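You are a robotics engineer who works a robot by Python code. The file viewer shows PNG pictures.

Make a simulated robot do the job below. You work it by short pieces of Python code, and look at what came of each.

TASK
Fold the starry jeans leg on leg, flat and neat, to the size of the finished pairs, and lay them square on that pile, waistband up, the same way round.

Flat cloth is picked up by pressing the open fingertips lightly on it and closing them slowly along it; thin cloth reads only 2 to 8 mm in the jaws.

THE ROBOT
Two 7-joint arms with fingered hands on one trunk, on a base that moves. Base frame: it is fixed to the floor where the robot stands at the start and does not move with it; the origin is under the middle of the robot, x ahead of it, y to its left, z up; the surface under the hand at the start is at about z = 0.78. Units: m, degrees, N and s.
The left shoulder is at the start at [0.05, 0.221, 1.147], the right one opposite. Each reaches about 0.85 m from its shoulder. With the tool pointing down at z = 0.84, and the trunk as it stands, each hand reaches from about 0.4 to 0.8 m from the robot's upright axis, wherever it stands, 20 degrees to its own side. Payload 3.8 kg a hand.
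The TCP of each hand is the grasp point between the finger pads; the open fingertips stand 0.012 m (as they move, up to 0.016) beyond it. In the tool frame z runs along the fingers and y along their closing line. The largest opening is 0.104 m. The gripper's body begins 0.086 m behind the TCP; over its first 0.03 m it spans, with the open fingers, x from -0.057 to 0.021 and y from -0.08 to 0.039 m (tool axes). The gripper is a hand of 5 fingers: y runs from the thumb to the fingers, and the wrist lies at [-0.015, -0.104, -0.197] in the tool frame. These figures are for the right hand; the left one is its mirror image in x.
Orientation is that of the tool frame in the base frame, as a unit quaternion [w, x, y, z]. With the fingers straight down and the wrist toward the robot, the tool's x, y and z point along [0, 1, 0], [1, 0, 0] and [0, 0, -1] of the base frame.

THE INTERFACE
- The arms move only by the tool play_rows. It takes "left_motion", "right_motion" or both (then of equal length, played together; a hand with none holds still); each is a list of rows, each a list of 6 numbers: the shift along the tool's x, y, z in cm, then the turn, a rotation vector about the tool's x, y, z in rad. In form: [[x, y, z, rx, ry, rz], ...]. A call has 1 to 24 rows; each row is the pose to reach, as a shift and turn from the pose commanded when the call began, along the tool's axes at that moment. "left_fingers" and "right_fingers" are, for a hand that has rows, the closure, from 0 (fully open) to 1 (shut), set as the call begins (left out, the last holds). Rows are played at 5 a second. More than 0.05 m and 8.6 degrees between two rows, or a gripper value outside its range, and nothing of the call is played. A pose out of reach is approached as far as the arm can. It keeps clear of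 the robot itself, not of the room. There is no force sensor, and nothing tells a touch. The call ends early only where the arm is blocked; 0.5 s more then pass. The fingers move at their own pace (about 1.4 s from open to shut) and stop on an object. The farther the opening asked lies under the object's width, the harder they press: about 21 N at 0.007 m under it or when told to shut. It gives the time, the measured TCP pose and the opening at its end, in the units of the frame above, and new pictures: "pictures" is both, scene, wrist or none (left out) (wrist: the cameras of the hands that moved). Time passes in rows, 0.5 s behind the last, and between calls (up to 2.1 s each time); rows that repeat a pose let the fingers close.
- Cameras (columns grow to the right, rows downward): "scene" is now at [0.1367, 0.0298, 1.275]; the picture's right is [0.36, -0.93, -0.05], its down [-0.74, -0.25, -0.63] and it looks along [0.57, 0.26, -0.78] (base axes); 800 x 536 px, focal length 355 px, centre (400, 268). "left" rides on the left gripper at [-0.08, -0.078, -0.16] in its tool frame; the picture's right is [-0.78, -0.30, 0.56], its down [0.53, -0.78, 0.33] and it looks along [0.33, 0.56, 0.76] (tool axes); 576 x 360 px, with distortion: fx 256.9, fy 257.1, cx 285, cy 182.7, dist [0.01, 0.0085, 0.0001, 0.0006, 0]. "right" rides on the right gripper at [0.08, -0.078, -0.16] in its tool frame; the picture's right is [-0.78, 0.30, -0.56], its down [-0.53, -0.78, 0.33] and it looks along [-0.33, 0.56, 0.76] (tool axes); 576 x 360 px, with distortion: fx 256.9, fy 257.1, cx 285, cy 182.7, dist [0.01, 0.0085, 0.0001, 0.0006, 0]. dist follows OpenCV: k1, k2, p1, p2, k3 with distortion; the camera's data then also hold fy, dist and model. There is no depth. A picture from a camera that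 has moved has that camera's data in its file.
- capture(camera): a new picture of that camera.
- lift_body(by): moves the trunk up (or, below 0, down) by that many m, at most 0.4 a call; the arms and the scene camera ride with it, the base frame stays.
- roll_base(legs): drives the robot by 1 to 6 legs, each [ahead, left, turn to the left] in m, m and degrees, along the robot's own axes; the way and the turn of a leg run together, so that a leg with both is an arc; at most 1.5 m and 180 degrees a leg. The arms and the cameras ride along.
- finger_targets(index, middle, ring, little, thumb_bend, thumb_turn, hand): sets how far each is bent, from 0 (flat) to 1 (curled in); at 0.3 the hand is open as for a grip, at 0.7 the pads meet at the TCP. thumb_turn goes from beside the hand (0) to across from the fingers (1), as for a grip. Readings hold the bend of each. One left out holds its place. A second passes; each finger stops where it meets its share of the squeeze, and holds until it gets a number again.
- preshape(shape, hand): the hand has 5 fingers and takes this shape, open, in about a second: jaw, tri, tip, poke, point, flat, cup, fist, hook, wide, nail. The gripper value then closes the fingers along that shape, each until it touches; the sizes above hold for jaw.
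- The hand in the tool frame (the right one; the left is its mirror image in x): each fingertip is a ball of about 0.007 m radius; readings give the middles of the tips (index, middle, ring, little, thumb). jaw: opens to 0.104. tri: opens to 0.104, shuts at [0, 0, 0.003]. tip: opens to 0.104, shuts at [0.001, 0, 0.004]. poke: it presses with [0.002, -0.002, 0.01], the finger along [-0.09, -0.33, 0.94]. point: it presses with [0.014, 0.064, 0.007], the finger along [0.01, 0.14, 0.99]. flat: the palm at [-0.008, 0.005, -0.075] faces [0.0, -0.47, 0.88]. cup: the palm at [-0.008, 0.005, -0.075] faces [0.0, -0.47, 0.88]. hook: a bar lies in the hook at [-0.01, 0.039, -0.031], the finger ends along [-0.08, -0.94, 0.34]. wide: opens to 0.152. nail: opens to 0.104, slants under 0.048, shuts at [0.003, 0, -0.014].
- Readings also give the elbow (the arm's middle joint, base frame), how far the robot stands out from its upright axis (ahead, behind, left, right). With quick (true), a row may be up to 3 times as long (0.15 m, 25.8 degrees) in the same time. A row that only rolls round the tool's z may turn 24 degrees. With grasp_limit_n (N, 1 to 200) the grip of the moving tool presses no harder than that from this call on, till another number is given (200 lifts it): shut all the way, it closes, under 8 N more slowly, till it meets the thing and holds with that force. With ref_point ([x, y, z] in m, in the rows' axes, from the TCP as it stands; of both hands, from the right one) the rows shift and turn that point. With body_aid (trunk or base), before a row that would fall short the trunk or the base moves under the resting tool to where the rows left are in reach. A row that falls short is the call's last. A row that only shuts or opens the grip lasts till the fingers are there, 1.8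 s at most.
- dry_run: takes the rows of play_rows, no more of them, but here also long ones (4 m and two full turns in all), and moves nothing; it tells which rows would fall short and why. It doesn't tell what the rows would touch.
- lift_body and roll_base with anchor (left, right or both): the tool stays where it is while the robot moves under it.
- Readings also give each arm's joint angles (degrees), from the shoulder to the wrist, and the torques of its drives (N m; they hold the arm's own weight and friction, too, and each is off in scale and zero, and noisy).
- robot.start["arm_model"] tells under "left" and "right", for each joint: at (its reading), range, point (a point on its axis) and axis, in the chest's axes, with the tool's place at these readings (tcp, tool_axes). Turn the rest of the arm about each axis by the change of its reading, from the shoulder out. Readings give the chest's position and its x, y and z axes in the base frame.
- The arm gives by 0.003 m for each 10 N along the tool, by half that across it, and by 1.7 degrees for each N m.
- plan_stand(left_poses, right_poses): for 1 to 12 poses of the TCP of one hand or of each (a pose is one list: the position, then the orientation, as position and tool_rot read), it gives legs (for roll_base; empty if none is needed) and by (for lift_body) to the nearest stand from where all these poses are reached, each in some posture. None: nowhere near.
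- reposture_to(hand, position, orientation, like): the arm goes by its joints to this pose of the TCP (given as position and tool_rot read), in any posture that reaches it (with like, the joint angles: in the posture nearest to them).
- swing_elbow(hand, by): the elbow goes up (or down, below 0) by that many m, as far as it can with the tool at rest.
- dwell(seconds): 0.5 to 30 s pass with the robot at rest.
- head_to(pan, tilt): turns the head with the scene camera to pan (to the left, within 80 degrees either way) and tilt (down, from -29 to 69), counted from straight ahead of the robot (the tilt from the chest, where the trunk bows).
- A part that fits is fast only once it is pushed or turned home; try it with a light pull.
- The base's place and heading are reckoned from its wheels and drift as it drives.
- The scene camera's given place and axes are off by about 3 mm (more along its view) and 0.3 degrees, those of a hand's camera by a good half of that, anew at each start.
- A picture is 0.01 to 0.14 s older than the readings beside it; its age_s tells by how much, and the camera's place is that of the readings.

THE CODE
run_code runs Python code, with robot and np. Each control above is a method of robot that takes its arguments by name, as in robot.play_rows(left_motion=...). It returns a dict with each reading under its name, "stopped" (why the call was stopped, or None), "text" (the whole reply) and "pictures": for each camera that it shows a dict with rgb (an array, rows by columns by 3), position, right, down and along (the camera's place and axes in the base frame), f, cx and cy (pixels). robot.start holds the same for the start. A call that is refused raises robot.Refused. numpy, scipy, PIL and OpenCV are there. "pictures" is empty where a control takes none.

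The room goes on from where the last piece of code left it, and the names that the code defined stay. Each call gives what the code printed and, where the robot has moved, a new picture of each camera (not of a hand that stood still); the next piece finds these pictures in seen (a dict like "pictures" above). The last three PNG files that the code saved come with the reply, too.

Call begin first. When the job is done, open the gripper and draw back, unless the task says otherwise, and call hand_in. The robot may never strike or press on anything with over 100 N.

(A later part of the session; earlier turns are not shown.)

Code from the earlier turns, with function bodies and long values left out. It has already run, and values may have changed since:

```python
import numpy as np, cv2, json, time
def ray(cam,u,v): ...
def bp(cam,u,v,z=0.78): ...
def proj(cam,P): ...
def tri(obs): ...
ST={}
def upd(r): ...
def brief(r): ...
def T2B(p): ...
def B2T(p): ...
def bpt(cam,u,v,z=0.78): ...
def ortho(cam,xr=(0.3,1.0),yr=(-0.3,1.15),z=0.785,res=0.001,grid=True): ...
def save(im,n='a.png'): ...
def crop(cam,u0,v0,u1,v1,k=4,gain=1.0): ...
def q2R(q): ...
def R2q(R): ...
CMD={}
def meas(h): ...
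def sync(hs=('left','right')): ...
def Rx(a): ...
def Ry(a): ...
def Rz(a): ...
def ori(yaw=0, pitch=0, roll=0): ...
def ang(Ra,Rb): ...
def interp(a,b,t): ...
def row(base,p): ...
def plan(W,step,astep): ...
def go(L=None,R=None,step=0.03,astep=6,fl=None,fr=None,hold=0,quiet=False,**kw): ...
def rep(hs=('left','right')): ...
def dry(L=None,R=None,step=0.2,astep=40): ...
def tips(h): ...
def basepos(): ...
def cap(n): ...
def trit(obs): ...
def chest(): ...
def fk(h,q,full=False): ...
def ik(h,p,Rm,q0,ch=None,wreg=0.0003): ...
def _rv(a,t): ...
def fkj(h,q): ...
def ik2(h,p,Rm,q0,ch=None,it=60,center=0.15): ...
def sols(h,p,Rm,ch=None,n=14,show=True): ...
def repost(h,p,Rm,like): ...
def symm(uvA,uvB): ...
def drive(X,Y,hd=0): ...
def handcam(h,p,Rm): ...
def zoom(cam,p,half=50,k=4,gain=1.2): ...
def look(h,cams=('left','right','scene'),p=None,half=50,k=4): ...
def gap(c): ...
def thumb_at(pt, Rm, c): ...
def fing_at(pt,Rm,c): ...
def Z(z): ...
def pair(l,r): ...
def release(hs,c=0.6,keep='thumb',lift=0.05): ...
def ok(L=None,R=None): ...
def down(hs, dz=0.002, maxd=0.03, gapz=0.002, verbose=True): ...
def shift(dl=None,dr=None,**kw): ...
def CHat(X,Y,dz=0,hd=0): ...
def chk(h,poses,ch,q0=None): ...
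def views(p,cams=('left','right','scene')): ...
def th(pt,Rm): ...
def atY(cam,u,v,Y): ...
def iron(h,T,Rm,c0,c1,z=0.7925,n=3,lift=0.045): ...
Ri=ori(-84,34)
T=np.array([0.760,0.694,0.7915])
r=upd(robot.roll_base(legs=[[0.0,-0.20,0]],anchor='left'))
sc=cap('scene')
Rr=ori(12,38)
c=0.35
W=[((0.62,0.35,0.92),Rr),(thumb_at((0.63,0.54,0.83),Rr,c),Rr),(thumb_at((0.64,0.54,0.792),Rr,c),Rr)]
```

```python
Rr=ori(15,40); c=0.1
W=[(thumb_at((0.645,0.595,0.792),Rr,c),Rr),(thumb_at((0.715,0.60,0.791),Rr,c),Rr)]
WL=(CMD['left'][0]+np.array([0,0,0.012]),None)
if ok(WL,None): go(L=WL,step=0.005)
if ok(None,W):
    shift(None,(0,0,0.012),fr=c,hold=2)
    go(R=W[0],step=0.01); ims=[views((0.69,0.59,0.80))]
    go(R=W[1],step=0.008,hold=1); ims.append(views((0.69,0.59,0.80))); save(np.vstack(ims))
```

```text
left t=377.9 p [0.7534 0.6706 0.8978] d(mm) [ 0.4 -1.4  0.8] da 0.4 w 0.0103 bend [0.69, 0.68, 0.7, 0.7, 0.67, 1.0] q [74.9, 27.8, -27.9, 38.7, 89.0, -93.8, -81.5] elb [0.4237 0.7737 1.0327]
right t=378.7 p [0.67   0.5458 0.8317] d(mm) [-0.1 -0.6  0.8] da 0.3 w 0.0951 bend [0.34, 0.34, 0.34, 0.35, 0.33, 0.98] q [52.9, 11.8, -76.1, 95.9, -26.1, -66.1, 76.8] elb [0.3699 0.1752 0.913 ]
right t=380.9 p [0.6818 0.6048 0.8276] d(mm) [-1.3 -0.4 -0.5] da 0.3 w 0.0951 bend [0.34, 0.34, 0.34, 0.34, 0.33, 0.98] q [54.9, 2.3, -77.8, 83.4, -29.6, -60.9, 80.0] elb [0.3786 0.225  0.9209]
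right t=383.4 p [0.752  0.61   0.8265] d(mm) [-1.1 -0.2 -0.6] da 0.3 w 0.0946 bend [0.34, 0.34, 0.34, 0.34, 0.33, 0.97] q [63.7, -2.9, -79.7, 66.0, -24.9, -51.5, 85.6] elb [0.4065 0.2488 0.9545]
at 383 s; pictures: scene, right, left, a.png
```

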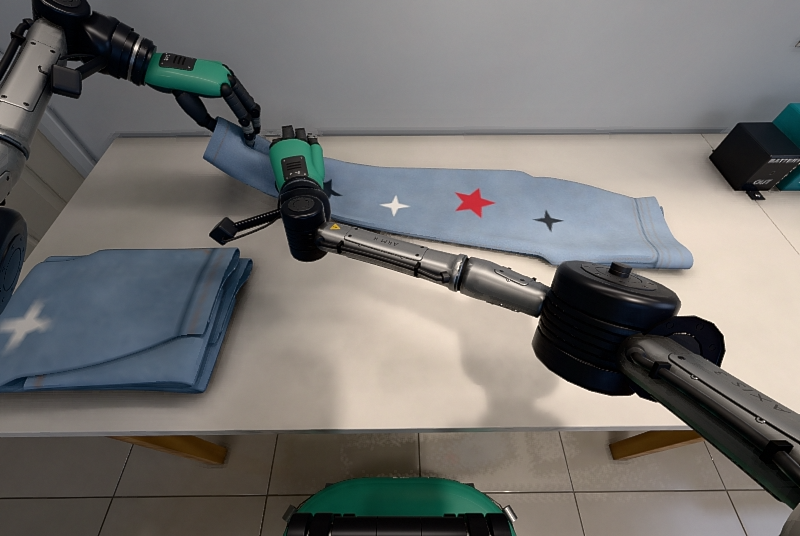

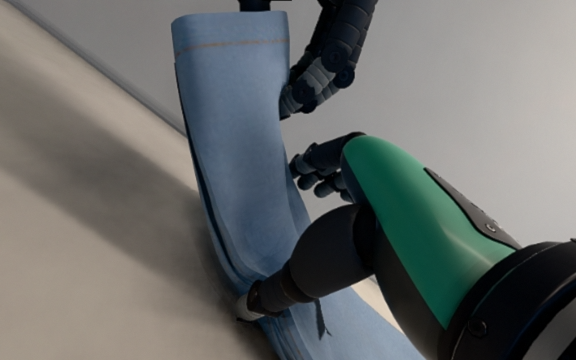

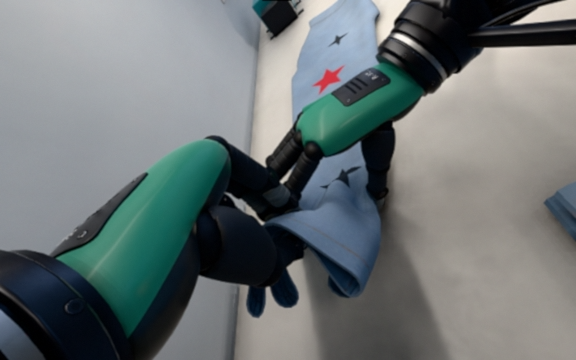

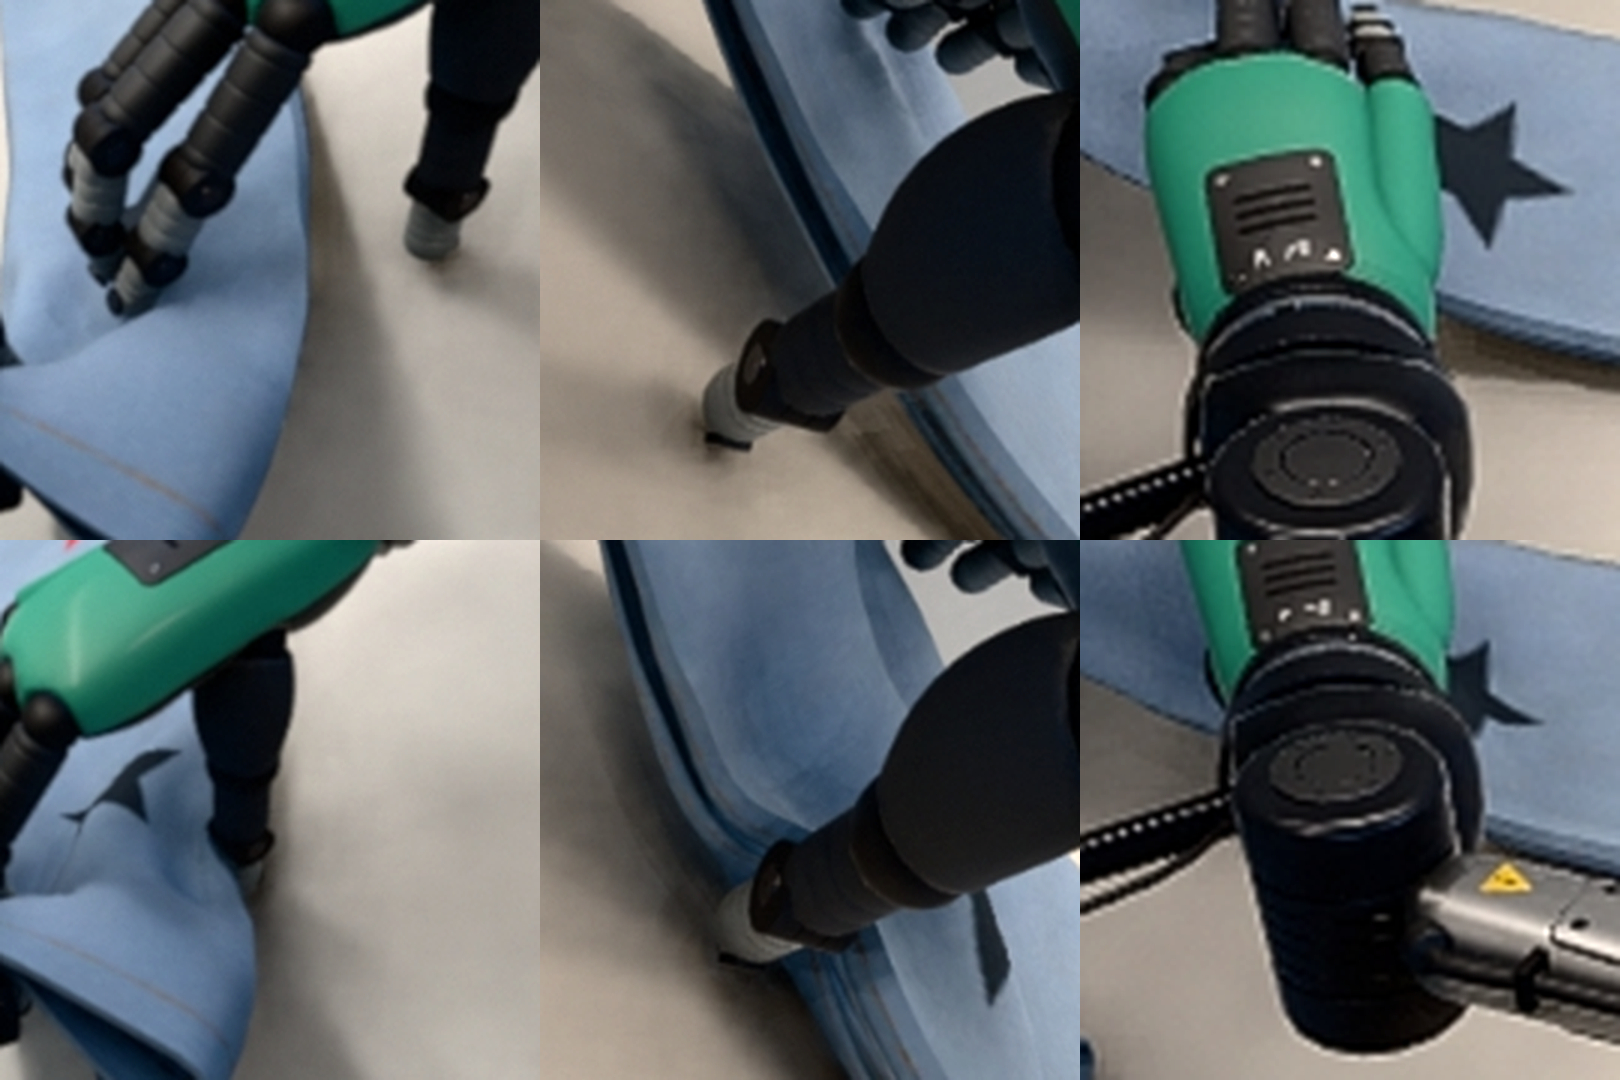

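```python
Rr=ori(10,47); T=np.array([0.715,0.585,0.7905])
ims=[]
go(R=(thumb_at(T+Z(0.002),Rr,0.25),Rr),fr=0.25,step=0.005,astep=2)
c=0.4
go(R=(thumb_at(T+np.array([0,-0.015,0.001]),Rr,c),Rr),fr=c,step=0.005,hold=1); ims.append(views(tips('right')[4]))
W=(thumb_at((0.70,0.49,0.7905),Rr,c),Rr)
if ok(None,W): go(R=W,step=0.008,hold=1); ims.append(views(tips('right')[4]))
save(np.vstack(ims))
```

```text
right t=386.2 p [0.7424 0.5891 0.8268] d(mm) [-1.7 -1.1 -0.8] da 0.5 w 0.0793 bend [0.4, 0.4, 0.4, 0.4, 0.39, 0.99] q [61.5, -0.8, -83.1, 68.9, -35.8, -58.7, 95.1] elb [0.3987 0.2402 0.9427]
right t=387.7 p [0.7388 0.5742 0.8204] d(mm) [-0.2 -0.1 -0.7] da 0.5 w 0.063 bend [0.47, 0.46, 0.46, 0.46, 0.45, 0.99] q [61.1, 2.5, -84.2, 72.5, -35.9, -59.5, 96.0] elb [0.3959 0.2265 0.9449]
right t=390.3 p [0.7222 0.4941 0.8214] d(mm) [-1.8 -0.1  1.3] da 0.5 w 0.064 bend [0.46, 0.46, 0.46, 0.46, 0.44, 1.0] q [59.1, 18.6, -83.7, 89.4, -35.9, -60.1, 95.5] elb [0.3849 0.1428 0.9388]
at 390 s; pictures: scene, right, a.png
```

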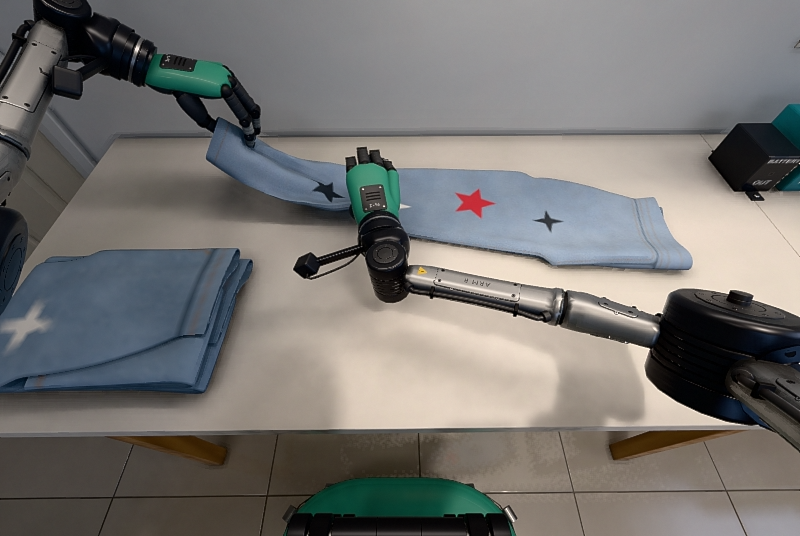

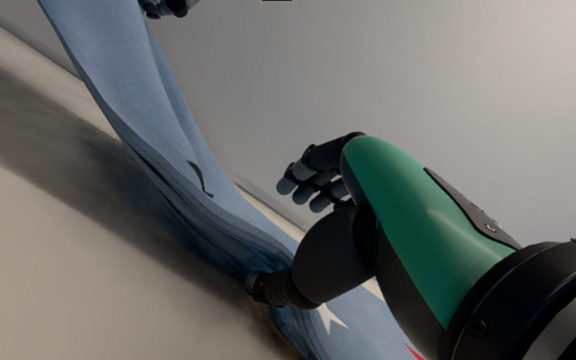

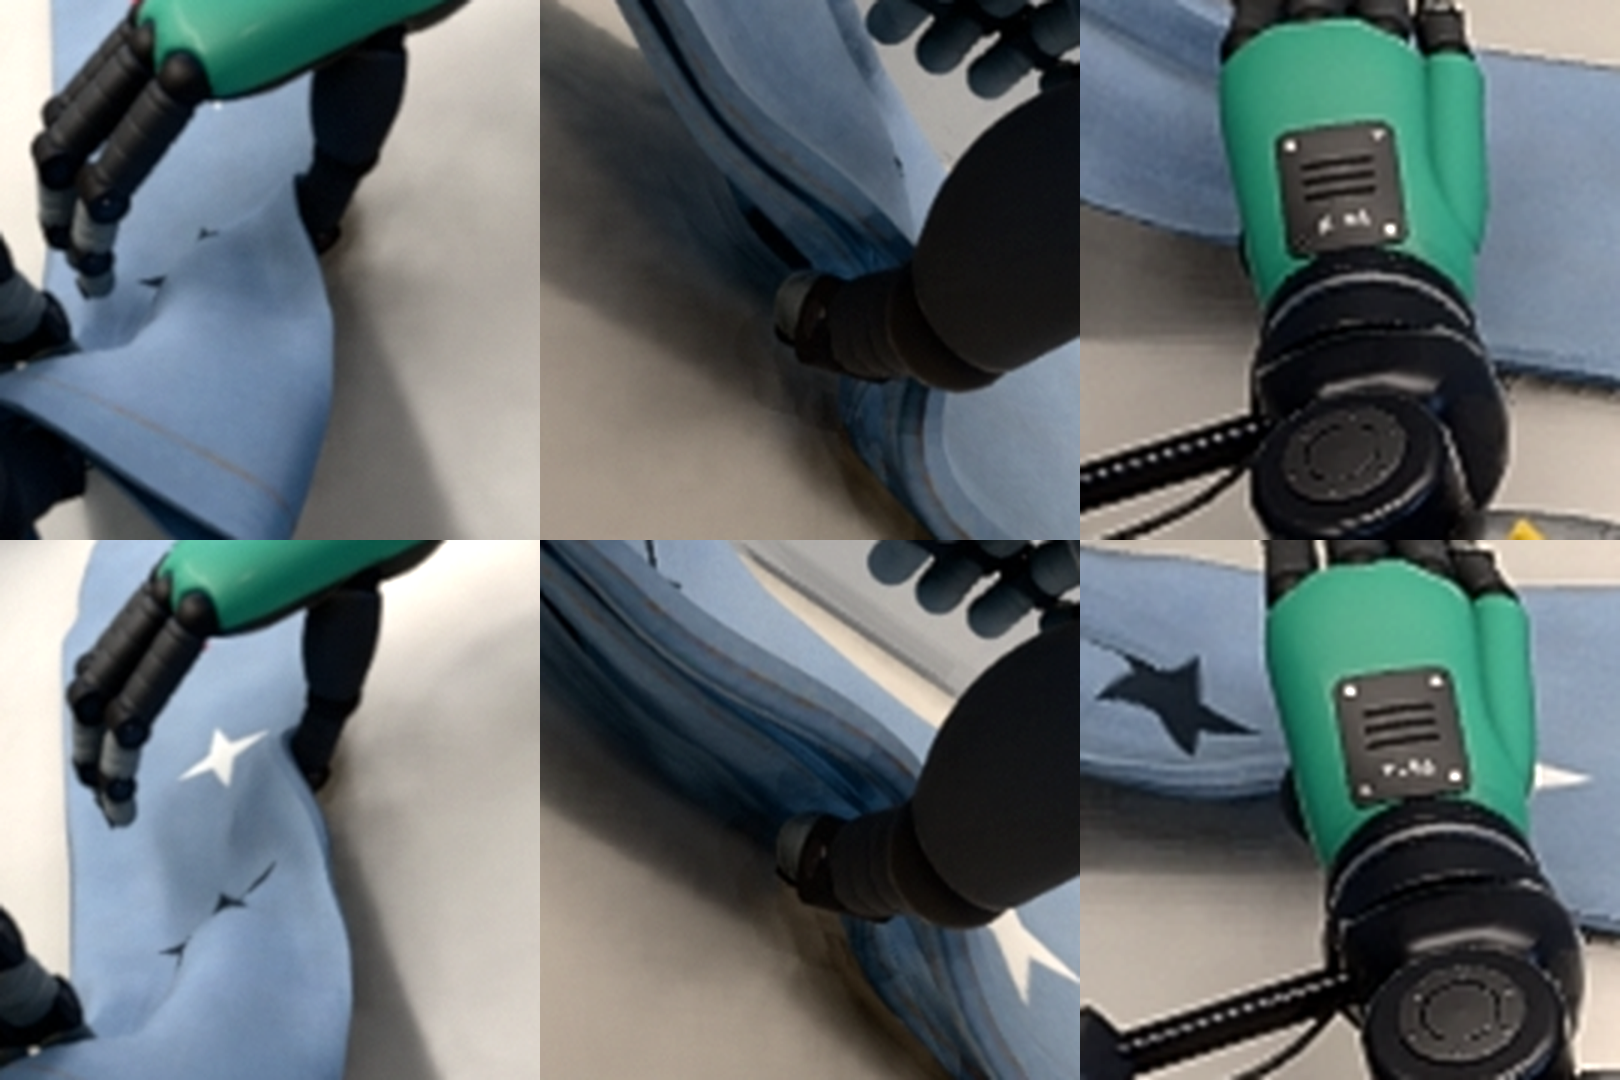

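```python
Rr=ori(5,46)
W=[(thumb_at((x,y,0.791),Rr,c),Rr) for x,y in [(0.672,0.43),(0.648,0.33),(0.628,0.23)]]
W2=[(thumb_at((x,y,0.791),Rr,c),Rr) for x,y in [(0.62,0.18),(0.612,0.12)]]
print(dry(R=W+W2))
ims=[]
if ok(None,W): go(R=W,step=0.01,hold=1); ims.append(views(tips('right')[4]))
if ok(None,W2): go(R=W2,step=0.008,hold=1); ims.append(views(tips('right')[4]))
save(np.vstack(ims))
```

```text
every row is in reach
right fingertips at the last pose, as now bent (base frame): [[0.602, 0.31, 0.844], [0.608, 0.294, 0.844], [0.611, 0.278, 0.847], [0.611, 0.262, 0.858], [0.554, 0.285, 0.79]]
right t=397.6 p [0.6524 0.2309 0.8199] d(mm) [-0.4 -1.2 -0.2] da 0.1 w 0.0617 bend [0.46, 0.46, 0.46, 0.46, 0.46, 1.0] q [50.6, 66.0, -81.6, 119.5, -43.9, -53.7, 111.3] elb [ 0.2616 -0.0468  1.0138]
right t=401.0 p [0.6358 0.1217 0.818 ] d(mm) [-1.  -0.4 -2.1] da 0.2 w 0.062 bend [0.46, 0.46, 0.46, 0.46, 0.46, 1.0] q [46.2, 82.0, -79.1, 117.5, -56.9, -43.8, 131.7] elb [ 0.2097 -0.0732  1.0727]
at 401 s; pictures: scene, right, a.png
```

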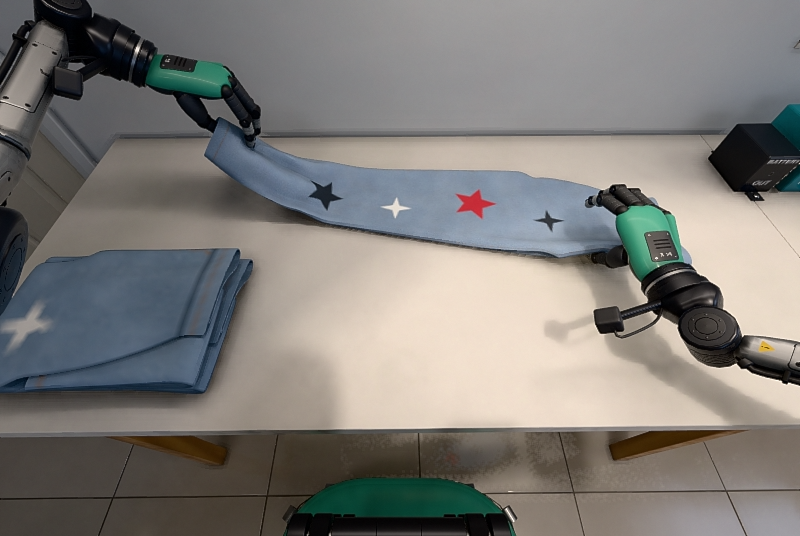

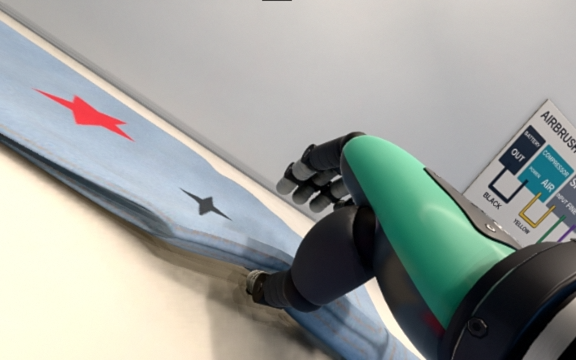

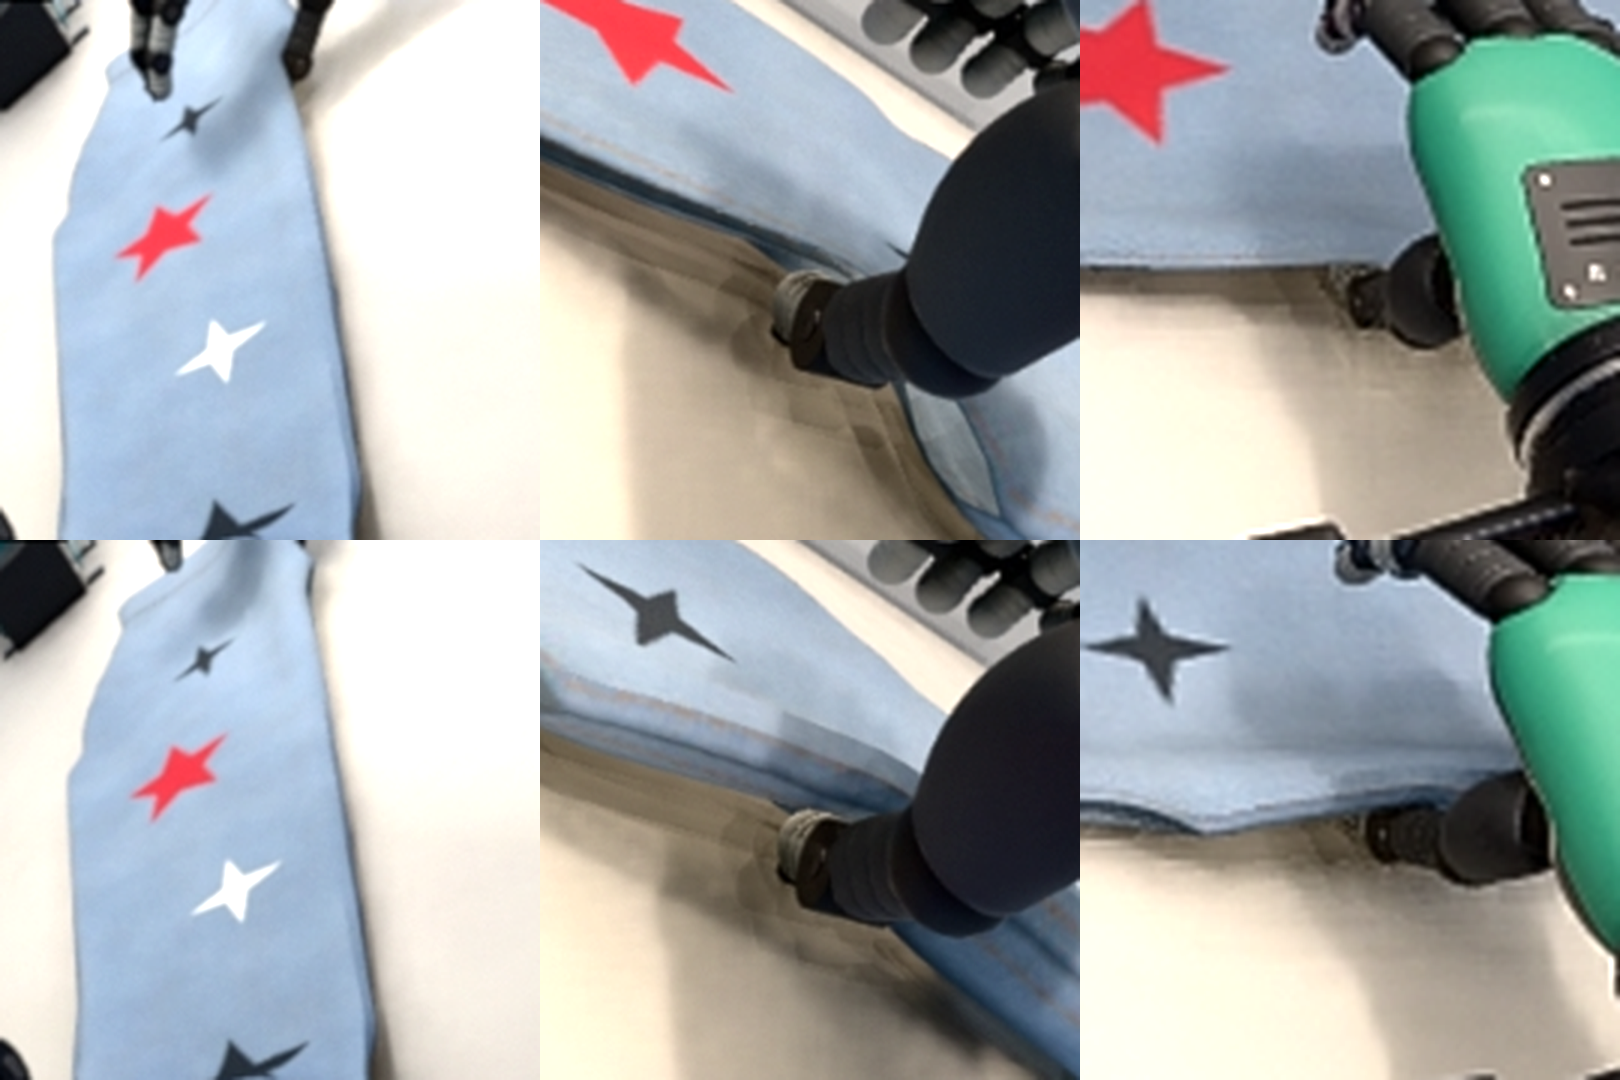

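```python
W=[((0.752,0.62,0.935),ori(-87,8)),((0.75,0.545,0.962),ori(-90,0))]
if ok(W,None): go(L=W,step=0.01,astep=3)
r=upd(robot.roll_base(legs=[[0.0,-0.20,0]],anchor='both')); print(r['stopped']); rep(); sync(); print(basepos())
W=[((0.747,0.47,0.94),ori(-90,-12)),((0.745,0.41,0.885),ori(-90,-22))]
print(dry(L=W+[((0.745,0.367,0.815),ori(-90,-28))]))
if ok(W,None): go(L=W,step=0.01,astep=3)
sc=cap('scene'); save(ortho(sc,(0.5,0.9),(-0.15,0.7),z=0.79,res=0.0006),'a.png')
```

```text
left t=404.4 p [0.7501 0.5435 0.9628] d(mm) [ 0.1 -1.5  0.8] da 0.5 w 0.0061 bend [0.68, 0.69, 0.71, 0.71, 0.68, 1.0] q [85.4, 15.9, -40.2, 44.9, 81.0, -96.2, -66.5] elb [0.4517 0.7123 1.0726]
None
left t=408.3 p [0.7484 0.5467 0.9624] d(mm) [-1.6  1.7  0.4] da 0.4 w 0.0061 bend [0.68, 0.69, 0.71, 0.71, 0.68, 1.0] q [92.4, 24.0, -37.7, 25.4, 79.3, -104.1, -87.9] elb [0.4434 0.5901 1.1121]
right t=408.3 p [0.6361 0.1217 0.8195] d(mm) [-0.8 -0.5 -0.6] da 0.2 w 0.0623 bend [0.46, 0.46, 0.46, 0.46, 0.46, 0.99] q [51.3, 58.8, -84.2, 121.6, -42.0, -61.5, 105.1] elb [ 0.2831 -0.1873  0.9906]
(array([0.1094, 0.268 ]), np.float64(-0.29999999999999893))
every row is in reach
left fingertips at the last pose, as now bent (base frame): [[0.609, 0.552, 0.807], [0.626, 0.557, 0.809], [0.641, 0.565, 0.813], [0.658, 0.562, 0.823], [0.611, 0.566, 0.817]]
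left t=412.8 p [0.7449 0.4108 0.8856] d(mm) [-0.1  0.8  0.6] da 0.3 w 0.0027 bend [0.68, 0.7, 0.71, 0.71, 0.69, 1.0] q [82.1, 13.9, -48.6, 46.8, 65.4, -96.3, -65.4] elb [0.4491 0.5375 1.0538]
at 413 s; pictures: scene, left, a.png
```

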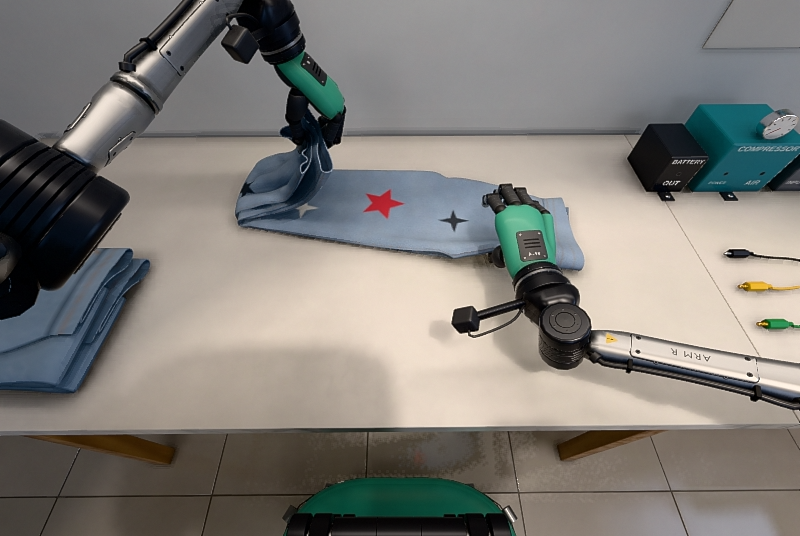

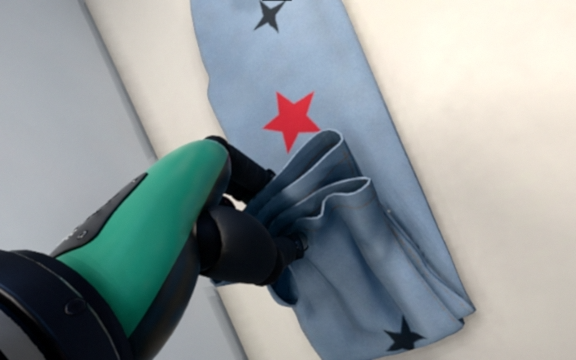

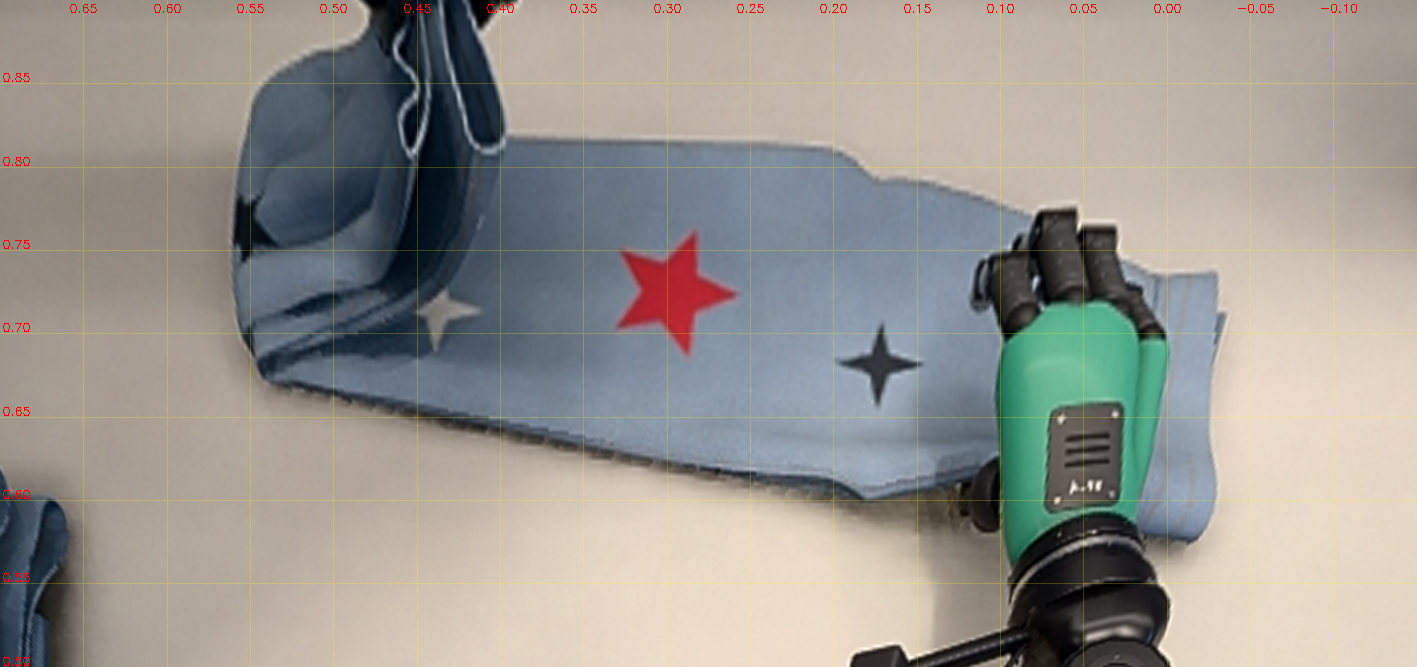

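```python
W=[((0.745,0.385,0.85),ori(-90,-28)),((0.745,0.372,0.818),ori(-90,-35))]
if ok(W,None): go(L=W,step=0.008,astep=3,hold=1)
sc=cap('scene'); save(ortho(sc,(0.5,0.9),(-0.15,0.7),z=0.795,res=0.0006),'a.png')
```

```text
left t=415.4 p [0.7464 0.3741 0.8177] d(mm) [ 1.4  2.1 -0.3] da 0.2 w 0.0007 bend [0.68, 0.7, 0.71, 0.71, 0.7, 1.0] q [83.2, 0.0, -57.4, 29.6, 55.7, -89.5, -65.2] elb [0.4519 0.4648 1.0545]
at 415 s; pictures: scene, left, a.png
```

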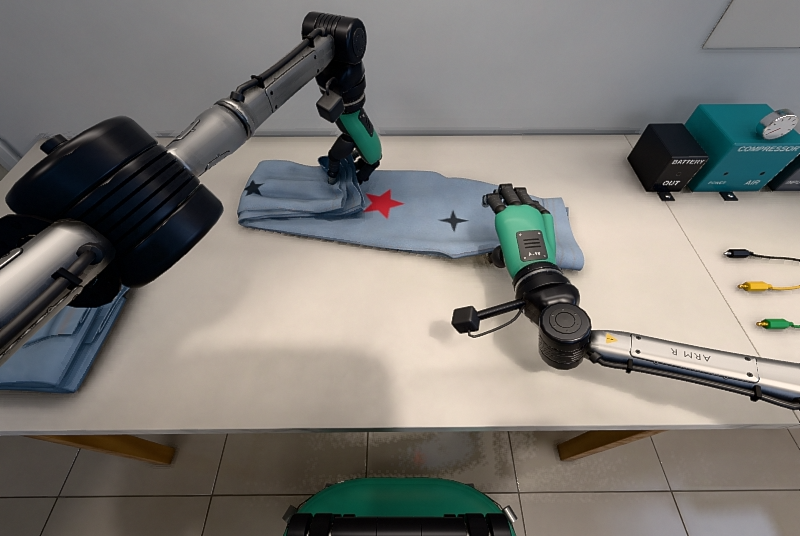

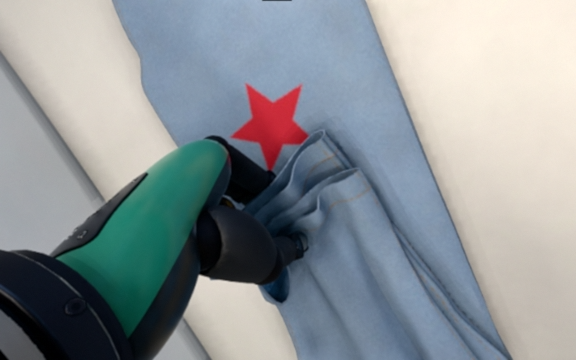

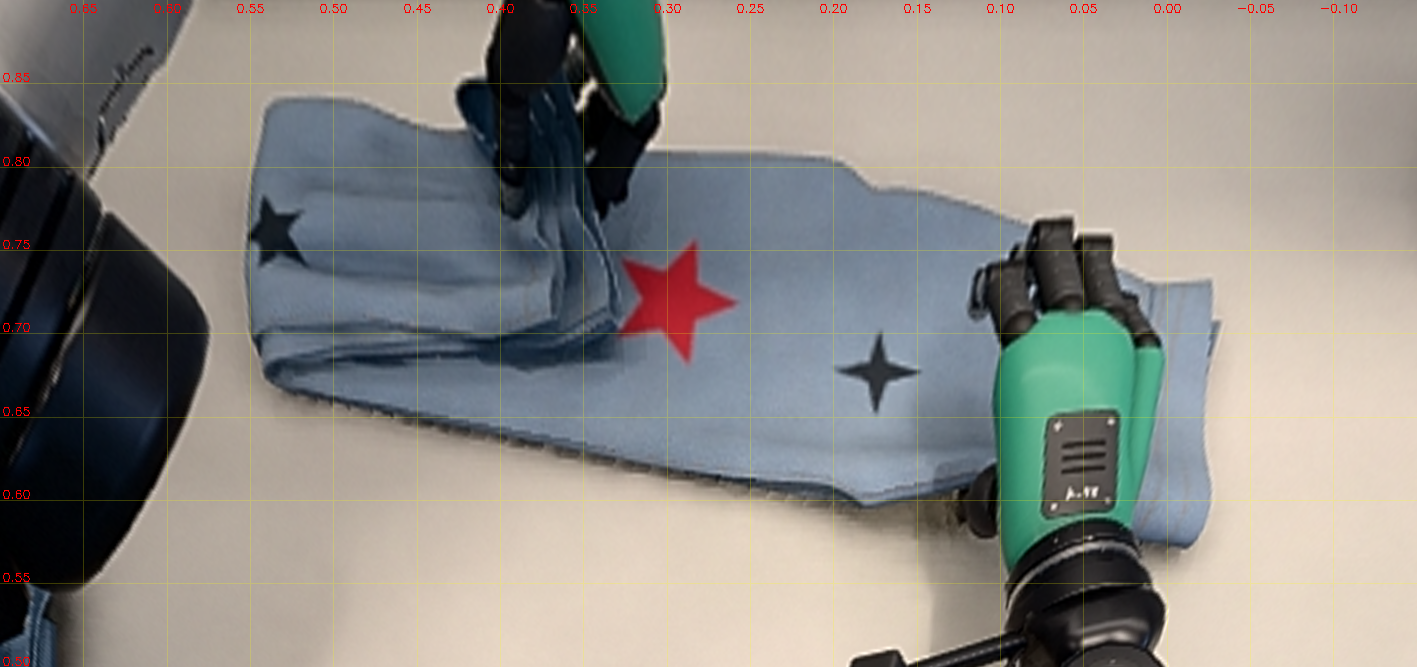

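```python
W=[((0.745,0.358,0.822),ori(-90,-25)),((0.745,0.335,0.822),ori(-88,-12)),((0.745,0.31,0.835),ori(-85,-5)),((0.74,0.32,0.88),ori(-75,0))]
if ok(W,None):
    go(L=W[0],fl=0.7,step=0.005,astep=3,hold=1); go(L=W[1:],step=0.007,astep=3)
W=((0.68,0.55,0.95),ori(-50,10))
if ok(W,None): go(L=W)
sc=cap('scene'); save(ortho(sc,(0.5,0.9),(-0.15,0.7),z=0.795,res=0.0006),'a.png')
```

```text
left t=417.0 p [0.7453 0.3598 0.8235] d(mm) [0.3 1.8 1.5] da 0.3 w 0.0334 bend [0.58, 0.58, 0.58, 0.58, 0.56, 1.0] q [80.7, 3.7, -52.1, 35.4, 60.2, -88.8, -65.8] elb [0.4509 0.4842 1.0435]
left t=420.7 p [0.7395 0.3204 0.8811] d(mm) [-0.5  0.4  1.1] da 0.2 w 0.0334 bend [0.58, 0.58, 0.58, 0.58, 0.56, 1.0] q [70.9, 15.4, -40.2, 60.9, 71.3, -81.5, -47.2] elb [0.4337 0.548  1.0045]
left t=422.9 p [0.6809 0.5507 0.9492] d(mm) [ 0.9  0.7 -0.8] da 0.3 w 0.0334 bend [0.58, 0.58, 0.58, 0.58, 0.56, 1.0] q [47.2, 50.7, -14.5, 93.1, 84.1, -78.1, -33.0] elb [0.3106 0.7102 0.9893]
at 423 s; pictures: scene, left, a.png
```

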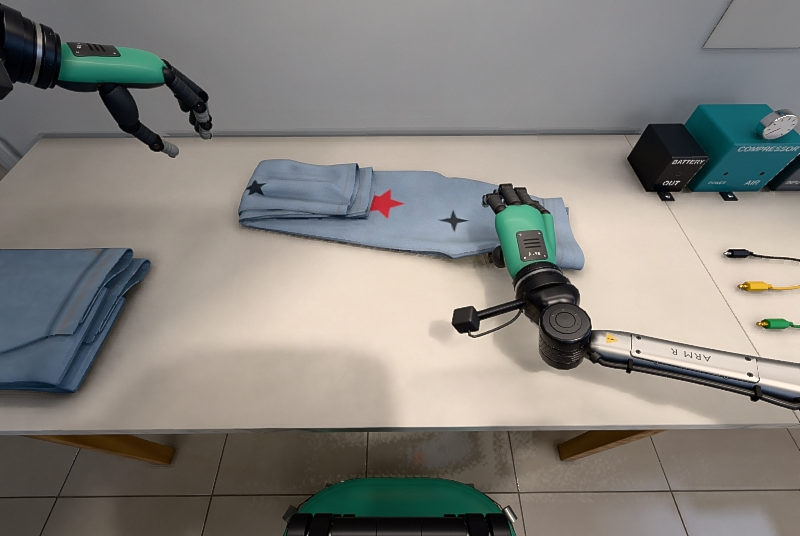

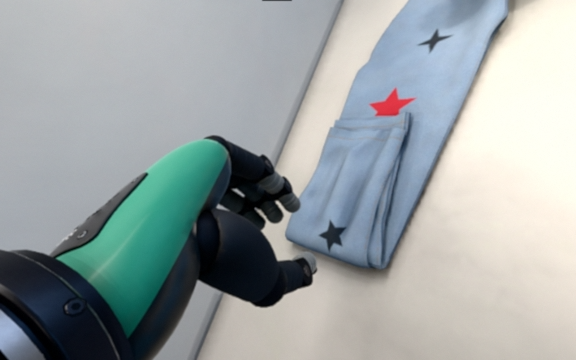

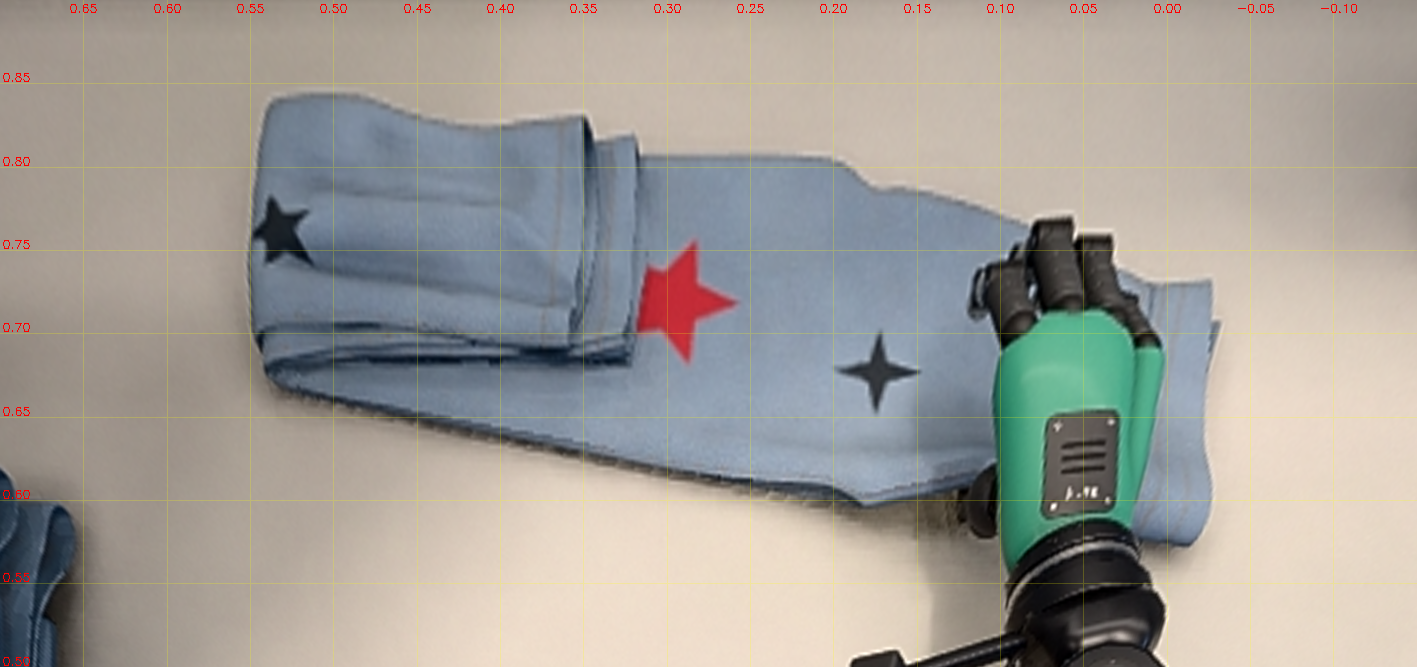

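```python
W=[((0.62,0.58,0.92),ori(-35,25)),((0.62,0.56,0.84),ori(-25,40))]
cc_=handcam('left',*W[1]); print(B2T(cc_['position']),proj(cc_,T2B((0.68,0.5,0.8))))
if ok(W,None): go(L=W,fl=0.8)
cl=cap('left'); save(crop(cl,260,40,576,290,5,1.2))
```

```text
[0.4381 0.5572 0.9129] [[346.0825 201.4992]]
left t=425.0 p [0.6195 0.56   0.8408] d(mm) [-0.5 -0.   0.8] da 0.3 w 0.0207 bend [0.61, 0.62, 0.62, 0.62, 0.62, 1.0] q [-10.1, 31.8, 16.9, 116.6, 80.6, -33.7, -45.1] elb [0.1111 0.6521 0.8832]
at 425 s; pictures: scene, left, a.png
```

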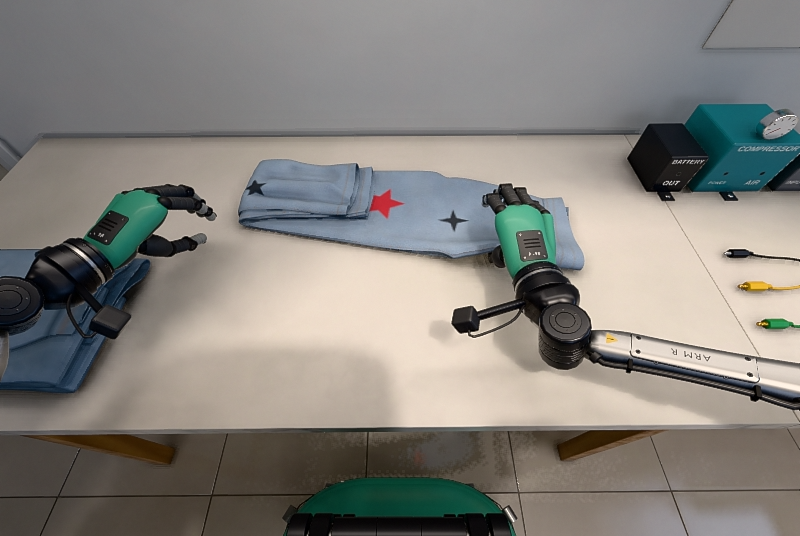

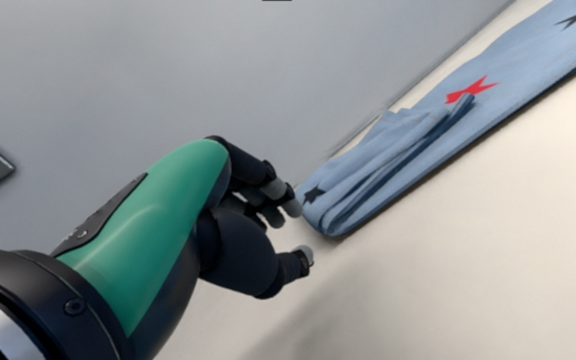

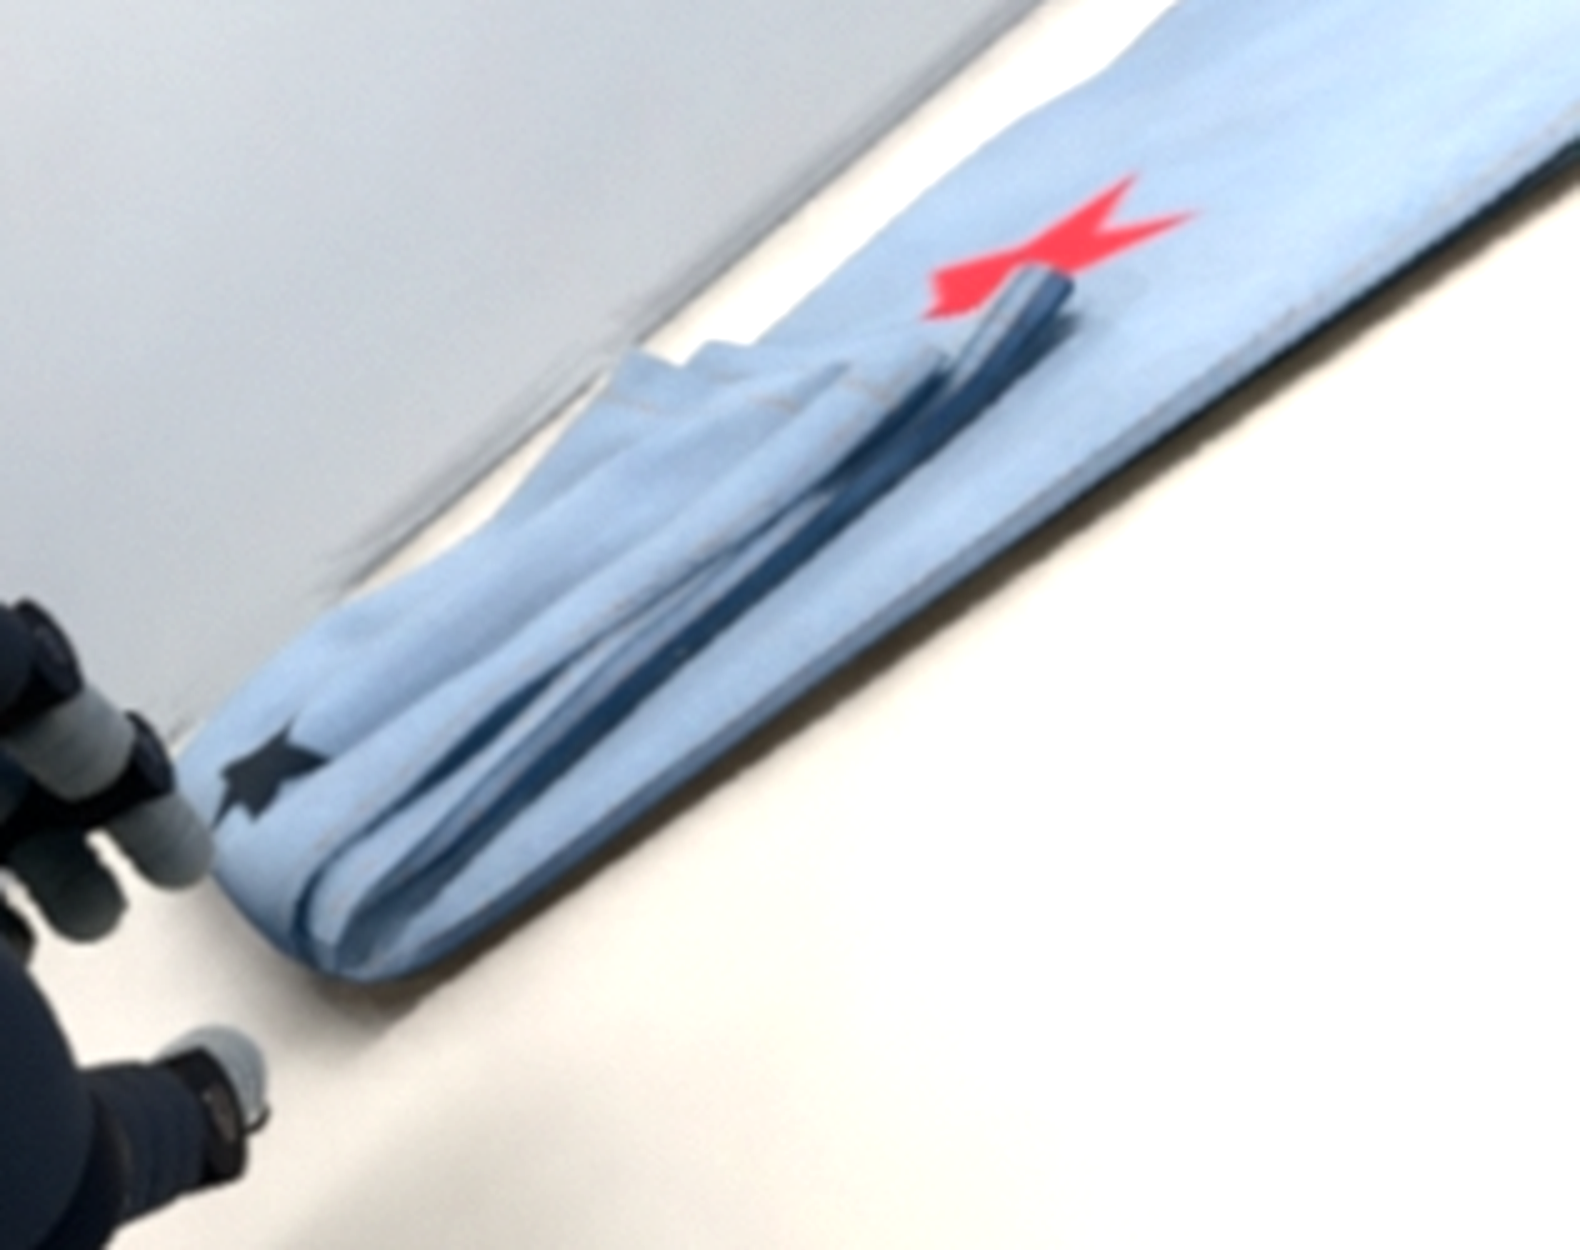

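```python
Rm=ori(0,0,-7)
W=[((0.66,0.52,0.90),ori(-10,15)),((0.745,0.46,0.86),Rm)]
if ok(W,None): go(L=W,fl=0.38)
iron('left',(0.708,0.47),Rm,0.38,0.16,z=0.7955,n=2)
iron('left',(0.708,0.385),Rm,0.38,0.16,z=0.7955,n=2)
W=((0.68,0.55,0.95),ori(-50,10))
if ok(W,None): go(L=W)
sc=cap('scene'); save(ortho(sc,(0.5,0.9),(-0.15,0.7),z=0.80,res=0.0006),'a.png')
```

```text
left t=427.2 p [0.7457 0.4605 0.8602] d(mm) [0.7 0.5 0.2] da 0.3 w 0.0631 bend [0.46, 0.46, 0.45, 0.45, 0.46, 0.99] q [45.9, 20.0, -16.6, 90.5, 24.2, -82.8, 19.7] elb [0.3537 0.5782 0.914 ]
left t=430.7 p [0.7483 0.4702 0.8021] d(mm) [ 1.  -0.1  6.6] da 0.5 w 0.0656 bend [0.45, 0.45, 0.45, 0.45, 0.45, 0.99] q [40.9, 20.2, -16.6, 86.4, 23.3, -73.4, 17.6] elb [0.3356 0.5813 0.8989]
left t=432.4 p [0.7611 0.4692 0.8002] d(mm) [ 2.7 -1.1  4.7] da 0.2 w 0.085 bend [0.36, 0.36, 0.36, 0.37, 0.38, 0.98] q [43.0, 19.3, -17.1, 83.0, 23.3, -72.6, 17.0] elb [0.3459 0.5781 0.9048]
left t=437.7 p [0.7467 0.3853 0.8007] d(mm) [-0.6 -0.   5.2] da 0.5 w 0.0656 bend [0.45, 0.45, 0.45, 0.45, 0.45, 0.99] q [43.2, 12.5, -23.5, 85.5, 15.2, -74.9, 25.5] elb [0.3536 0.5387 0.8966]
left t=439.5 p [0.7581 0.3852 0.7985] d(mm) [-0.4 -0.1  3. ] da 0.4 w 0.0917 bend [0.38, 0.34, 0.38, 0.39, 0.35, 0.98] q [45.5, 11.6, -23.5, 81.6, 15.7, -74.1, 24.6] elb [0.3566 0.5342 0.9008]
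left t=443.3 p [0.6807 0.5504 0.9517] d(mm) [0.7 0.4 1.7] da 0.2 w 0.0881 bend [0.37, 0.36, 0.36, 0.39, 0.36, 0.98] q [44.4, 36.4, -0.2, 93.3, 70.4, -90.7, -35.5] elb [0.3275 0.6627 0.9481]
at 443 s; pictures: scene, left, a.png
```

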